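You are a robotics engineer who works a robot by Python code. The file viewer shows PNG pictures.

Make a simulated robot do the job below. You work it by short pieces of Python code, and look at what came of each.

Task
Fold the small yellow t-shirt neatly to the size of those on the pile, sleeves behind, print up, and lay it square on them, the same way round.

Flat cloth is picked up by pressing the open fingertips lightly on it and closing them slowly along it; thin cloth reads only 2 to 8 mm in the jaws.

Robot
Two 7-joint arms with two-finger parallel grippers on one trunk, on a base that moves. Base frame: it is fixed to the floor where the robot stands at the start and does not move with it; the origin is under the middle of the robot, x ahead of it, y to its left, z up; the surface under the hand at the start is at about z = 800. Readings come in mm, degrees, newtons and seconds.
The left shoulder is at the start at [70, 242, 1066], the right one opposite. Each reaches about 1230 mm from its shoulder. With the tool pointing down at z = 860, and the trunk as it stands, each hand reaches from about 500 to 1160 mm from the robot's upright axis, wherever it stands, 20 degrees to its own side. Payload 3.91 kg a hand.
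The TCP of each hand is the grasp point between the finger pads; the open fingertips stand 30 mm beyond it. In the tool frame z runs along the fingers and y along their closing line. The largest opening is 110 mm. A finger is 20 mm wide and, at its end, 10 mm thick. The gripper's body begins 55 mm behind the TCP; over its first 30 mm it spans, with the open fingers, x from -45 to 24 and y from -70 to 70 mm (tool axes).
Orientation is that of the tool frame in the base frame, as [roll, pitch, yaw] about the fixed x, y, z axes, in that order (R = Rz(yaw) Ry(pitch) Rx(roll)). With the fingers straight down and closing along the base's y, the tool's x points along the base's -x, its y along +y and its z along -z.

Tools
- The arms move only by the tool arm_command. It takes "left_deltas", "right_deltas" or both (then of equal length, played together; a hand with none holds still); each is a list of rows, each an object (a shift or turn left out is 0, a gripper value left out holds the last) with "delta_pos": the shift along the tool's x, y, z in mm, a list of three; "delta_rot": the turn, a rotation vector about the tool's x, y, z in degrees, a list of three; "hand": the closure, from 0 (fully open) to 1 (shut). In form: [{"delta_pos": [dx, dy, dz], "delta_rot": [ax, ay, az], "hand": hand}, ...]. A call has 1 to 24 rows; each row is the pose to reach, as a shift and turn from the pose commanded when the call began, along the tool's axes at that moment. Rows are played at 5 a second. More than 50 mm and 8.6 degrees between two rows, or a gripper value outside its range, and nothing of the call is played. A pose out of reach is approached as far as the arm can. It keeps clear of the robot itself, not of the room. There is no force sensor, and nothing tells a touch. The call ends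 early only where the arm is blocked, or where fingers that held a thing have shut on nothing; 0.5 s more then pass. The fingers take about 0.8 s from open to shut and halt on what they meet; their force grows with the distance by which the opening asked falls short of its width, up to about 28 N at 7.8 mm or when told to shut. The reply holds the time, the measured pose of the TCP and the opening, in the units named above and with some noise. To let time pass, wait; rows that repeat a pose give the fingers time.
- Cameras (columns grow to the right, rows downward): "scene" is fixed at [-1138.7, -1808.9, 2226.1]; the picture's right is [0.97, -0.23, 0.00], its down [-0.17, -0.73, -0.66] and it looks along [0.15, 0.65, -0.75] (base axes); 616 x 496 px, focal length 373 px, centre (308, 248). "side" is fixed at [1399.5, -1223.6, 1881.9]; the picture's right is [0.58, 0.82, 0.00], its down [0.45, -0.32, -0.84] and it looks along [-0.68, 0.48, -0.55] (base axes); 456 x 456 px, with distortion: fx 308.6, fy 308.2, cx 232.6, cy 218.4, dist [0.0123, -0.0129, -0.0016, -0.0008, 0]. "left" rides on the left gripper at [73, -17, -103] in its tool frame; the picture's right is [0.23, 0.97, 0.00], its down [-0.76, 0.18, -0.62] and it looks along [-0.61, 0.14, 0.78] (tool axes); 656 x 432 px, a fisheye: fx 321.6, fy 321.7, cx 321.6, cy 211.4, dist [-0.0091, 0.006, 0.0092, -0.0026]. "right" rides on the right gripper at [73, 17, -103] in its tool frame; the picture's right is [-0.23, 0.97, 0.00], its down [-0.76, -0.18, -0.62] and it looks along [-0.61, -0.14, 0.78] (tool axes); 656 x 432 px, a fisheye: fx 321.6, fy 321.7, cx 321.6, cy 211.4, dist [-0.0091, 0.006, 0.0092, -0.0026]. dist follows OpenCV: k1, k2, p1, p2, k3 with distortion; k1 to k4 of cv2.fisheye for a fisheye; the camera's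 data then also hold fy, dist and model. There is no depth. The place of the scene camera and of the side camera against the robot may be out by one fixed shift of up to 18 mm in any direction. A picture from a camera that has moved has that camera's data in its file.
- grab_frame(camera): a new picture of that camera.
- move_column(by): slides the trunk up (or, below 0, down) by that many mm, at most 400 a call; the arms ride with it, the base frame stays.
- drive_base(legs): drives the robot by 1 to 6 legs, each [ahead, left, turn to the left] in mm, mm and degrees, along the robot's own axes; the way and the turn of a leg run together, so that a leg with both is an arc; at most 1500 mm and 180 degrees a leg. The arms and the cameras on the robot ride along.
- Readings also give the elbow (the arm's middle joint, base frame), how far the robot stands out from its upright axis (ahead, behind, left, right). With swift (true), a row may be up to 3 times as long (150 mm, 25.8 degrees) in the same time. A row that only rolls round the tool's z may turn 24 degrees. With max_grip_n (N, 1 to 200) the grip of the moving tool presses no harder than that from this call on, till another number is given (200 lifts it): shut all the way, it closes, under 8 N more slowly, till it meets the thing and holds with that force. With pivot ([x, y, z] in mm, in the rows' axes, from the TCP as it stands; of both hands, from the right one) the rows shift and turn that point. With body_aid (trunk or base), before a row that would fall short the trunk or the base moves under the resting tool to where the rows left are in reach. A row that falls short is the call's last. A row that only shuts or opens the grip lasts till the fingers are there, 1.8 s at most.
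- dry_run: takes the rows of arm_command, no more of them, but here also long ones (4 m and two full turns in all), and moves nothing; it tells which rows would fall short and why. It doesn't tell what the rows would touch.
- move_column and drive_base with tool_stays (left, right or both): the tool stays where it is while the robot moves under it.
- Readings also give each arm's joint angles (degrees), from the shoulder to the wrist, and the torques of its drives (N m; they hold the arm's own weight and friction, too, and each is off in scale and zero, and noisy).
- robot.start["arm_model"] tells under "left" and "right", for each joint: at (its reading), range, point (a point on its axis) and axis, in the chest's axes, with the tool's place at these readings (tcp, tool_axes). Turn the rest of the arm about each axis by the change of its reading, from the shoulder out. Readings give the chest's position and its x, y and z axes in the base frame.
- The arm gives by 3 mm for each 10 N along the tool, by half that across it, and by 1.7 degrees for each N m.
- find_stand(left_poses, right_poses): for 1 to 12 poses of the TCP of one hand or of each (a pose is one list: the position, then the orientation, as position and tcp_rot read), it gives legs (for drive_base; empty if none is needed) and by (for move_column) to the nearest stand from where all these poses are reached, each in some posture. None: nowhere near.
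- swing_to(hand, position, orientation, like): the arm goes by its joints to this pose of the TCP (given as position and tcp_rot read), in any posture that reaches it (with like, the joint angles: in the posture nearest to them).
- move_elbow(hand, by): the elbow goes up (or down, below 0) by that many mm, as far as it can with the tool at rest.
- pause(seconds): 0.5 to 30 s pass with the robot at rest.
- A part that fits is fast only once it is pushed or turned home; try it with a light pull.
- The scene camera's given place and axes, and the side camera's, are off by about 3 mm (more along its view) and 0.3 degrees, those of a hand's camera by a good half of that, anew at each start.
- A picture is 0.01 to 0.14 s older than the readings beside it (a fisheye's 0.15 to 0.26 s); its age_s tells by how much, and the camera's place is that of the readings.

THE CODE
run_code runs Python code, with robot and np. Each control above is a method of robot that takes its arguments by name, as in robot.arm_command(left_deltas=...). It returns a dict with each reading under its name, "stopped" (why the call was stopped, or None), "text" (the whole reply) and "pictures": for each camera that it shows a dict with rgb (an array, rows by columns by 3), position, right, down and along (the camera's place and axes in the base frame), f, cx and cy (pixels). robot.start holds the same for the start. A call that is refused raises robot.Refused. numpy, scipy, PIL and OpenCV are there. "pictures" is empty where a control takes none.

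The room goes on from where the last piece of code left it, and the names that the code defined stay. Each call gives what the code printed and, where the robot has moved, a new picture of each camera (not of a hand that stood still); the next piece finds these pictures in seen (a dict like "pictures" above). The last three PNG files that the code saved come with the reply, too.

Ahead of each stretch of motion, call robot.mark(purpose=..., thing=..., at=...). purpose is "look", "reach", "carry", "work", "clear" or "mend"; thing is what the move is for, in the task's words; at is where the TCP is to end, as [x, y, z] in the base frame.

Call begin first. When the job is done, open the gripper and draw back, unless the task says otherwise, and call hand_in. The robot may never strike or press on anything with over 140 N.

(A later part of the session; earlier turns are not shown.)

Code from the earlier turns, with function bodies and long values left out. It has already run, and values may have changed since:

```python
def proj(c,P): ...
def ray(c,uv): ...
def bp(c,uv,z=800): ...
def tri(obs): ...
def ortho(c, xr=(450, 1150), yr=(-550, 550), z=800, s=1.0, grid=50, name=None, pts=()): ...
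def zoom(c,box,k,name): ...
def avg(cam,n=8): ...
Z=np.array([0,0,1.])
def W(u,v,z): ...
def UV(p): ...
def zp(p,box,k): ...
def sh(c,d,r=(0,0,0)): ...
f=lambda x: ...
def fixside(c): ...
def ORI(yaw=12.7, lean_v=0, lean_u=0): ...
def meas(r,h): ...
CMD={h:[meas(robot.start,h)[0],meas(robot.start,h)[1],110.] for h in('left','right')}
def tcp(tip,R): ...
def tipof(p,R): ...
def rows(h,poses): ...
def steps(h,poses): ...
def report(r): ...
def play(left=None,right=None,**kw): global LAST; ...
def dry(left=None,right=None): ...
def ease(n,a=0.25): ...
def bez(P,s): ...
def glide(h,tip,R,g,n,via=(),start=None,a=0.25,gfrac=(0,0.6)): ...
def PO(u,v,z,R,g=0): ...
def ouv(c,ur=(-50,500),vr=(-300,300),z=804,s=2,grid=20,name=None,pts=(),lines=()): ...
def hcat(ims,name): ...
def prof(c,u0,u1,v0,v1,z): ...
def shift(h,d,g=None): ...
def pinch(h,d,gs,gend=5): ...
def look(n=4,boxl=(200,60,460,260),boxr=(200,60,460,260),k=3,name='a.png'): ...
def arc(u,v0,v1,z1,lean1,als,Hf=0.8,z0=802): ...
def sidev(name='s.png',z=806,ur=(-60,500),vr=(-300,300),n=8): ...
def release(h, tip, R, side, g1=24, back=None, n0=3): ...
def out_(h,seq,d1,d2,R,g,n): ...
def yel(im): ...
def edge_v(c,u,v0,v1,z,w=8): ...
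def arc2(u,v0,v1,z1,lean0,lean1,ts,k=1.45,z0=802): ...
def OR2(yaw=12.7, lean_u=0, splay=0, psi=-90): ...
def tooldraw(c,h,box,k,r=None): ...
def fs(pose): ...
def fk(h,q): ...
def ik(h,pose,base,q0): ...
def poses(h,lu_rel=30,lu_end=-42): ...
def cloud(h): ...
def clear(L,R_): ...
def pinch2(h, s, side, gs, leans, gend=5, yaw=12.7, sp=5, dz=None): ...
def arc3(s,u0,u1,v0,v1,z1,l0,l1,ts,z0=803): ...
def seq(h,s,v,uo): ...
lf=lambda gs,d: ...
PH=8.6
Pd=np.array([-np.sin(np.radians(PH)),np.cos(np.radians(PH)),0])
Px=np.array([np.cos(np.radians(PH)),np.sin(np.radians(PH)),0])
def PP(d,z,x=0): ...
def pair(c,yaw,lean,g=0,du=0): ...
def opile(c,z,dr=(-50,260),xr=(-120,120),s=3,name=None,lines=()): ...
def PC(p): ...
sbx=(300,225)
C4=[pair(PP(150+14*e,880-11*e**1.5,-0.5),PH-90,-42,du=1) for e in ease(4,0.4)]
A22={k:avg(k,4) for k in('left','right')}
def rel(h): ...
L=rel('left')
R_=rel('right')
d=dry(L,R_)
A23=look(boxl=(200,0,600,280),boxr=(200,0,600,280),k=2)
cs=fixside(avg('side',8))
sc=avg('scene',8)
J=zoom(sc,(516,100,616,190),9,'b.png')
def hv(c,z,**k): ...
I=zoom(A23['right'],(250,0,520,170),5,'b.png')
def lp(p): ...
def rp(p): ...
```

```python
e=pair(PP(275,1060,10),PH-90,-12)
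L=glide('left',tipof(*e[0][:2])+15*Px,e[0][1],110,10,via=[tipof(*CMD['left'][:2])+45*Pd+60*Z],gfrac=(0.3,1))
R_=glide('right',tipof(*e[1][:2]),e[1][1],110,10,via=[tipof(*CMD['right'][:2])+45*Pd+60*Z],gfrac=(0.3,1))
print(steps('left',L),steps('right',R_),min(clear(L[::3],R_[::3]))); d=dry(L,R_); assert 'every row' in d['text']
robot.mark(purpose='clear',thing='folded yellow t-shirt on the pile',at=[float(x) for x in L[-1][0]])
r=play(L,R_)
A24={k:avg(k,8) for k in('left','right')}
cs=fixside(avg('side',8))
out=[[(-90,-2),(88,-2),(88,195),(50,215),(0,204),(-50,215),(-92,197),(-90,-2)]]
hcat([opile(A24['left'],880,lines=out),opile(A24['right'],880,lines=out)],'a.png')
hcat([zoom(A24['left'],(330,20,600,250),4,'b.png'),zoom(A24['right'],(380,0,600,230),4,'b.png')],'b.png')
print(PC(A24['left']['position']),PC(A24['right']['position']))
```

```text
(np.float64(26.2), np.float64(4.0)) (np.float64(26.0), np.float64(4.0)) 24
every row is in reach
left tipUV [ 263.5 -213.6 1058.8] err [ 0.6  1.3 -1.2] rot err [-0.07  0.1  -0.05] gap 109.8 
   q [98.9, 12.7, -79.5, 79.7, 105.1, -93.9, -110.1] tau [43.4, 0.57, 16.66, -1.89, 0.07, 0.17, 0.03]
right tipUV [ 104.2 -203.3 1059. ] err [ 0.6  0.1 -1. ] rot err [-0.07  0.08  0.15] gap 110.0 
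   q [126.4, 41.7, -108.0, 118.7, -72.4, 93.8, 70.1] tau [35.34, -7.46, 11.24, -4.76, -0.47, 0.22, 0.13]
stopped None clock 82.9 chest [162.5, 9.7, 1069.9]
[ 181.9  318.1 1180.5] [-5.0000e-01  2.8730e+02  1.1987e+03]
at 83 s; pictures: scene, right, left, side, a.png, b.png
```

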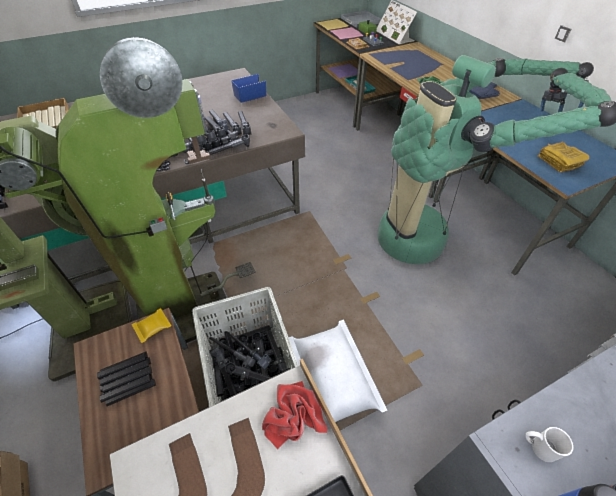

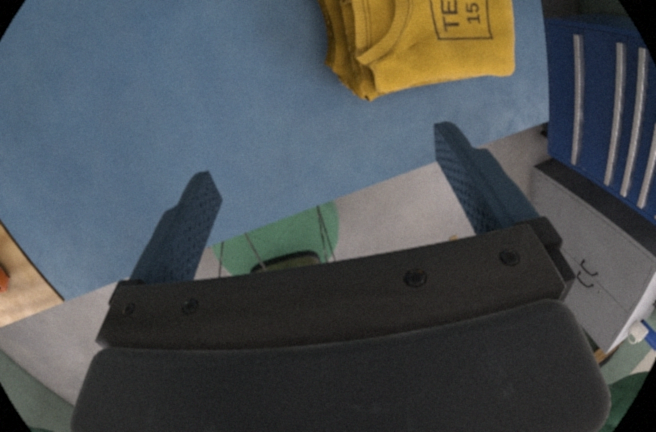

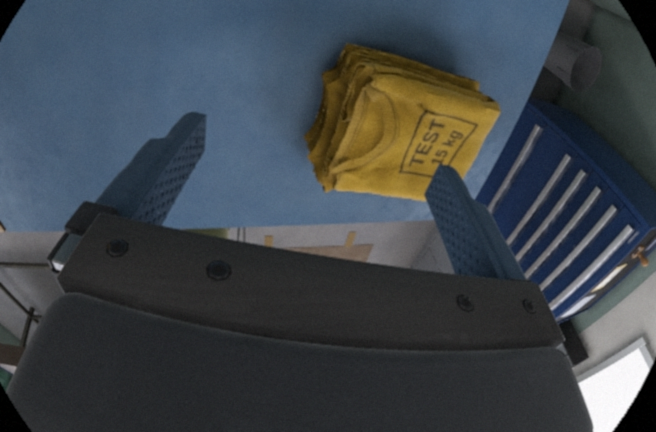

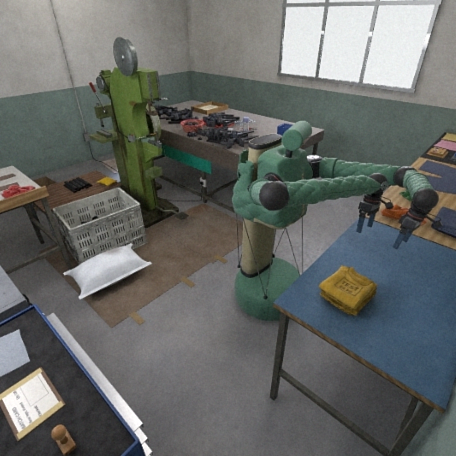

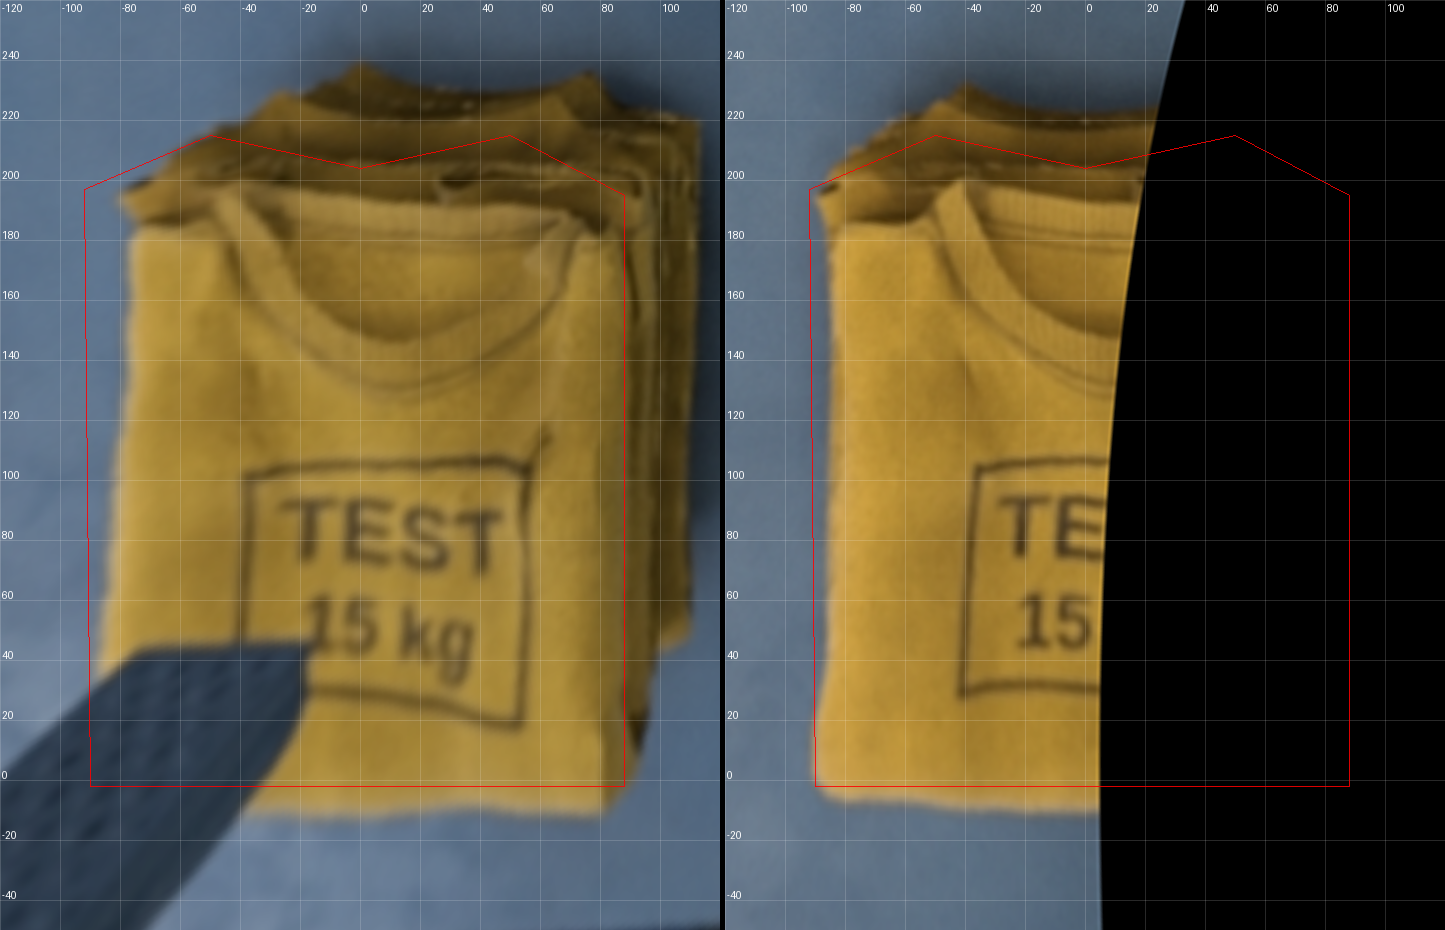

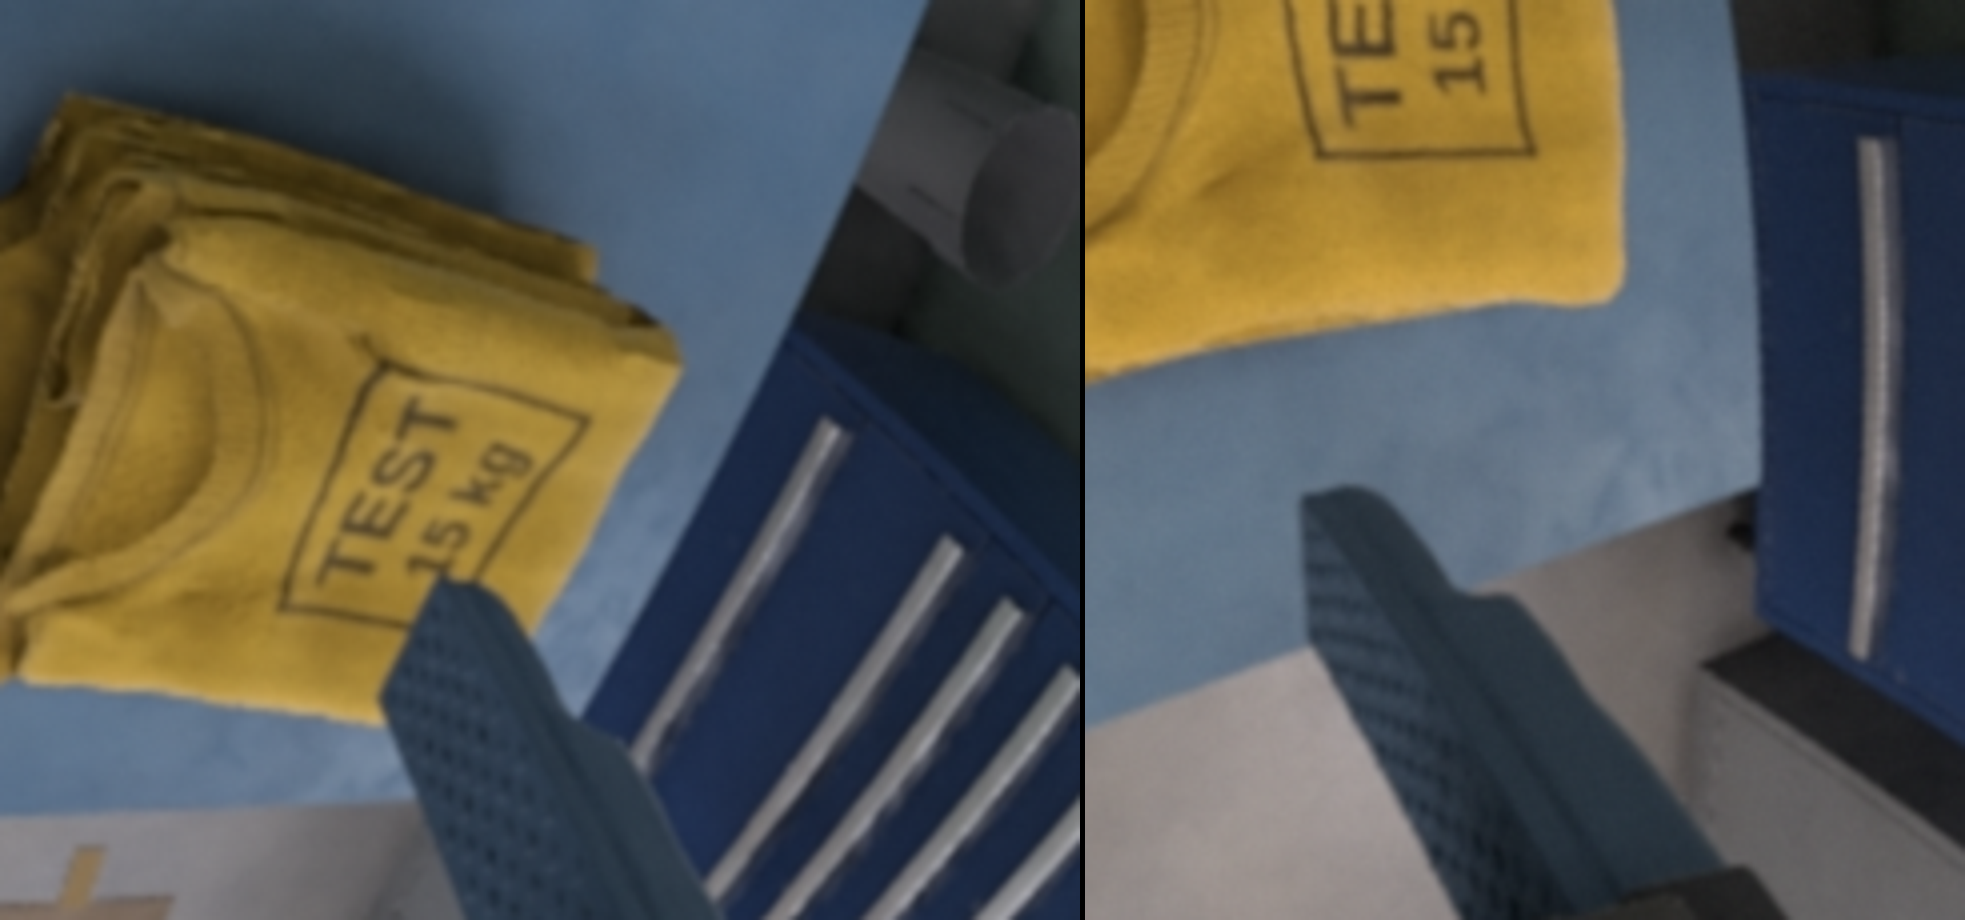

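Request:
hand_in()

```text
Handed in.
```

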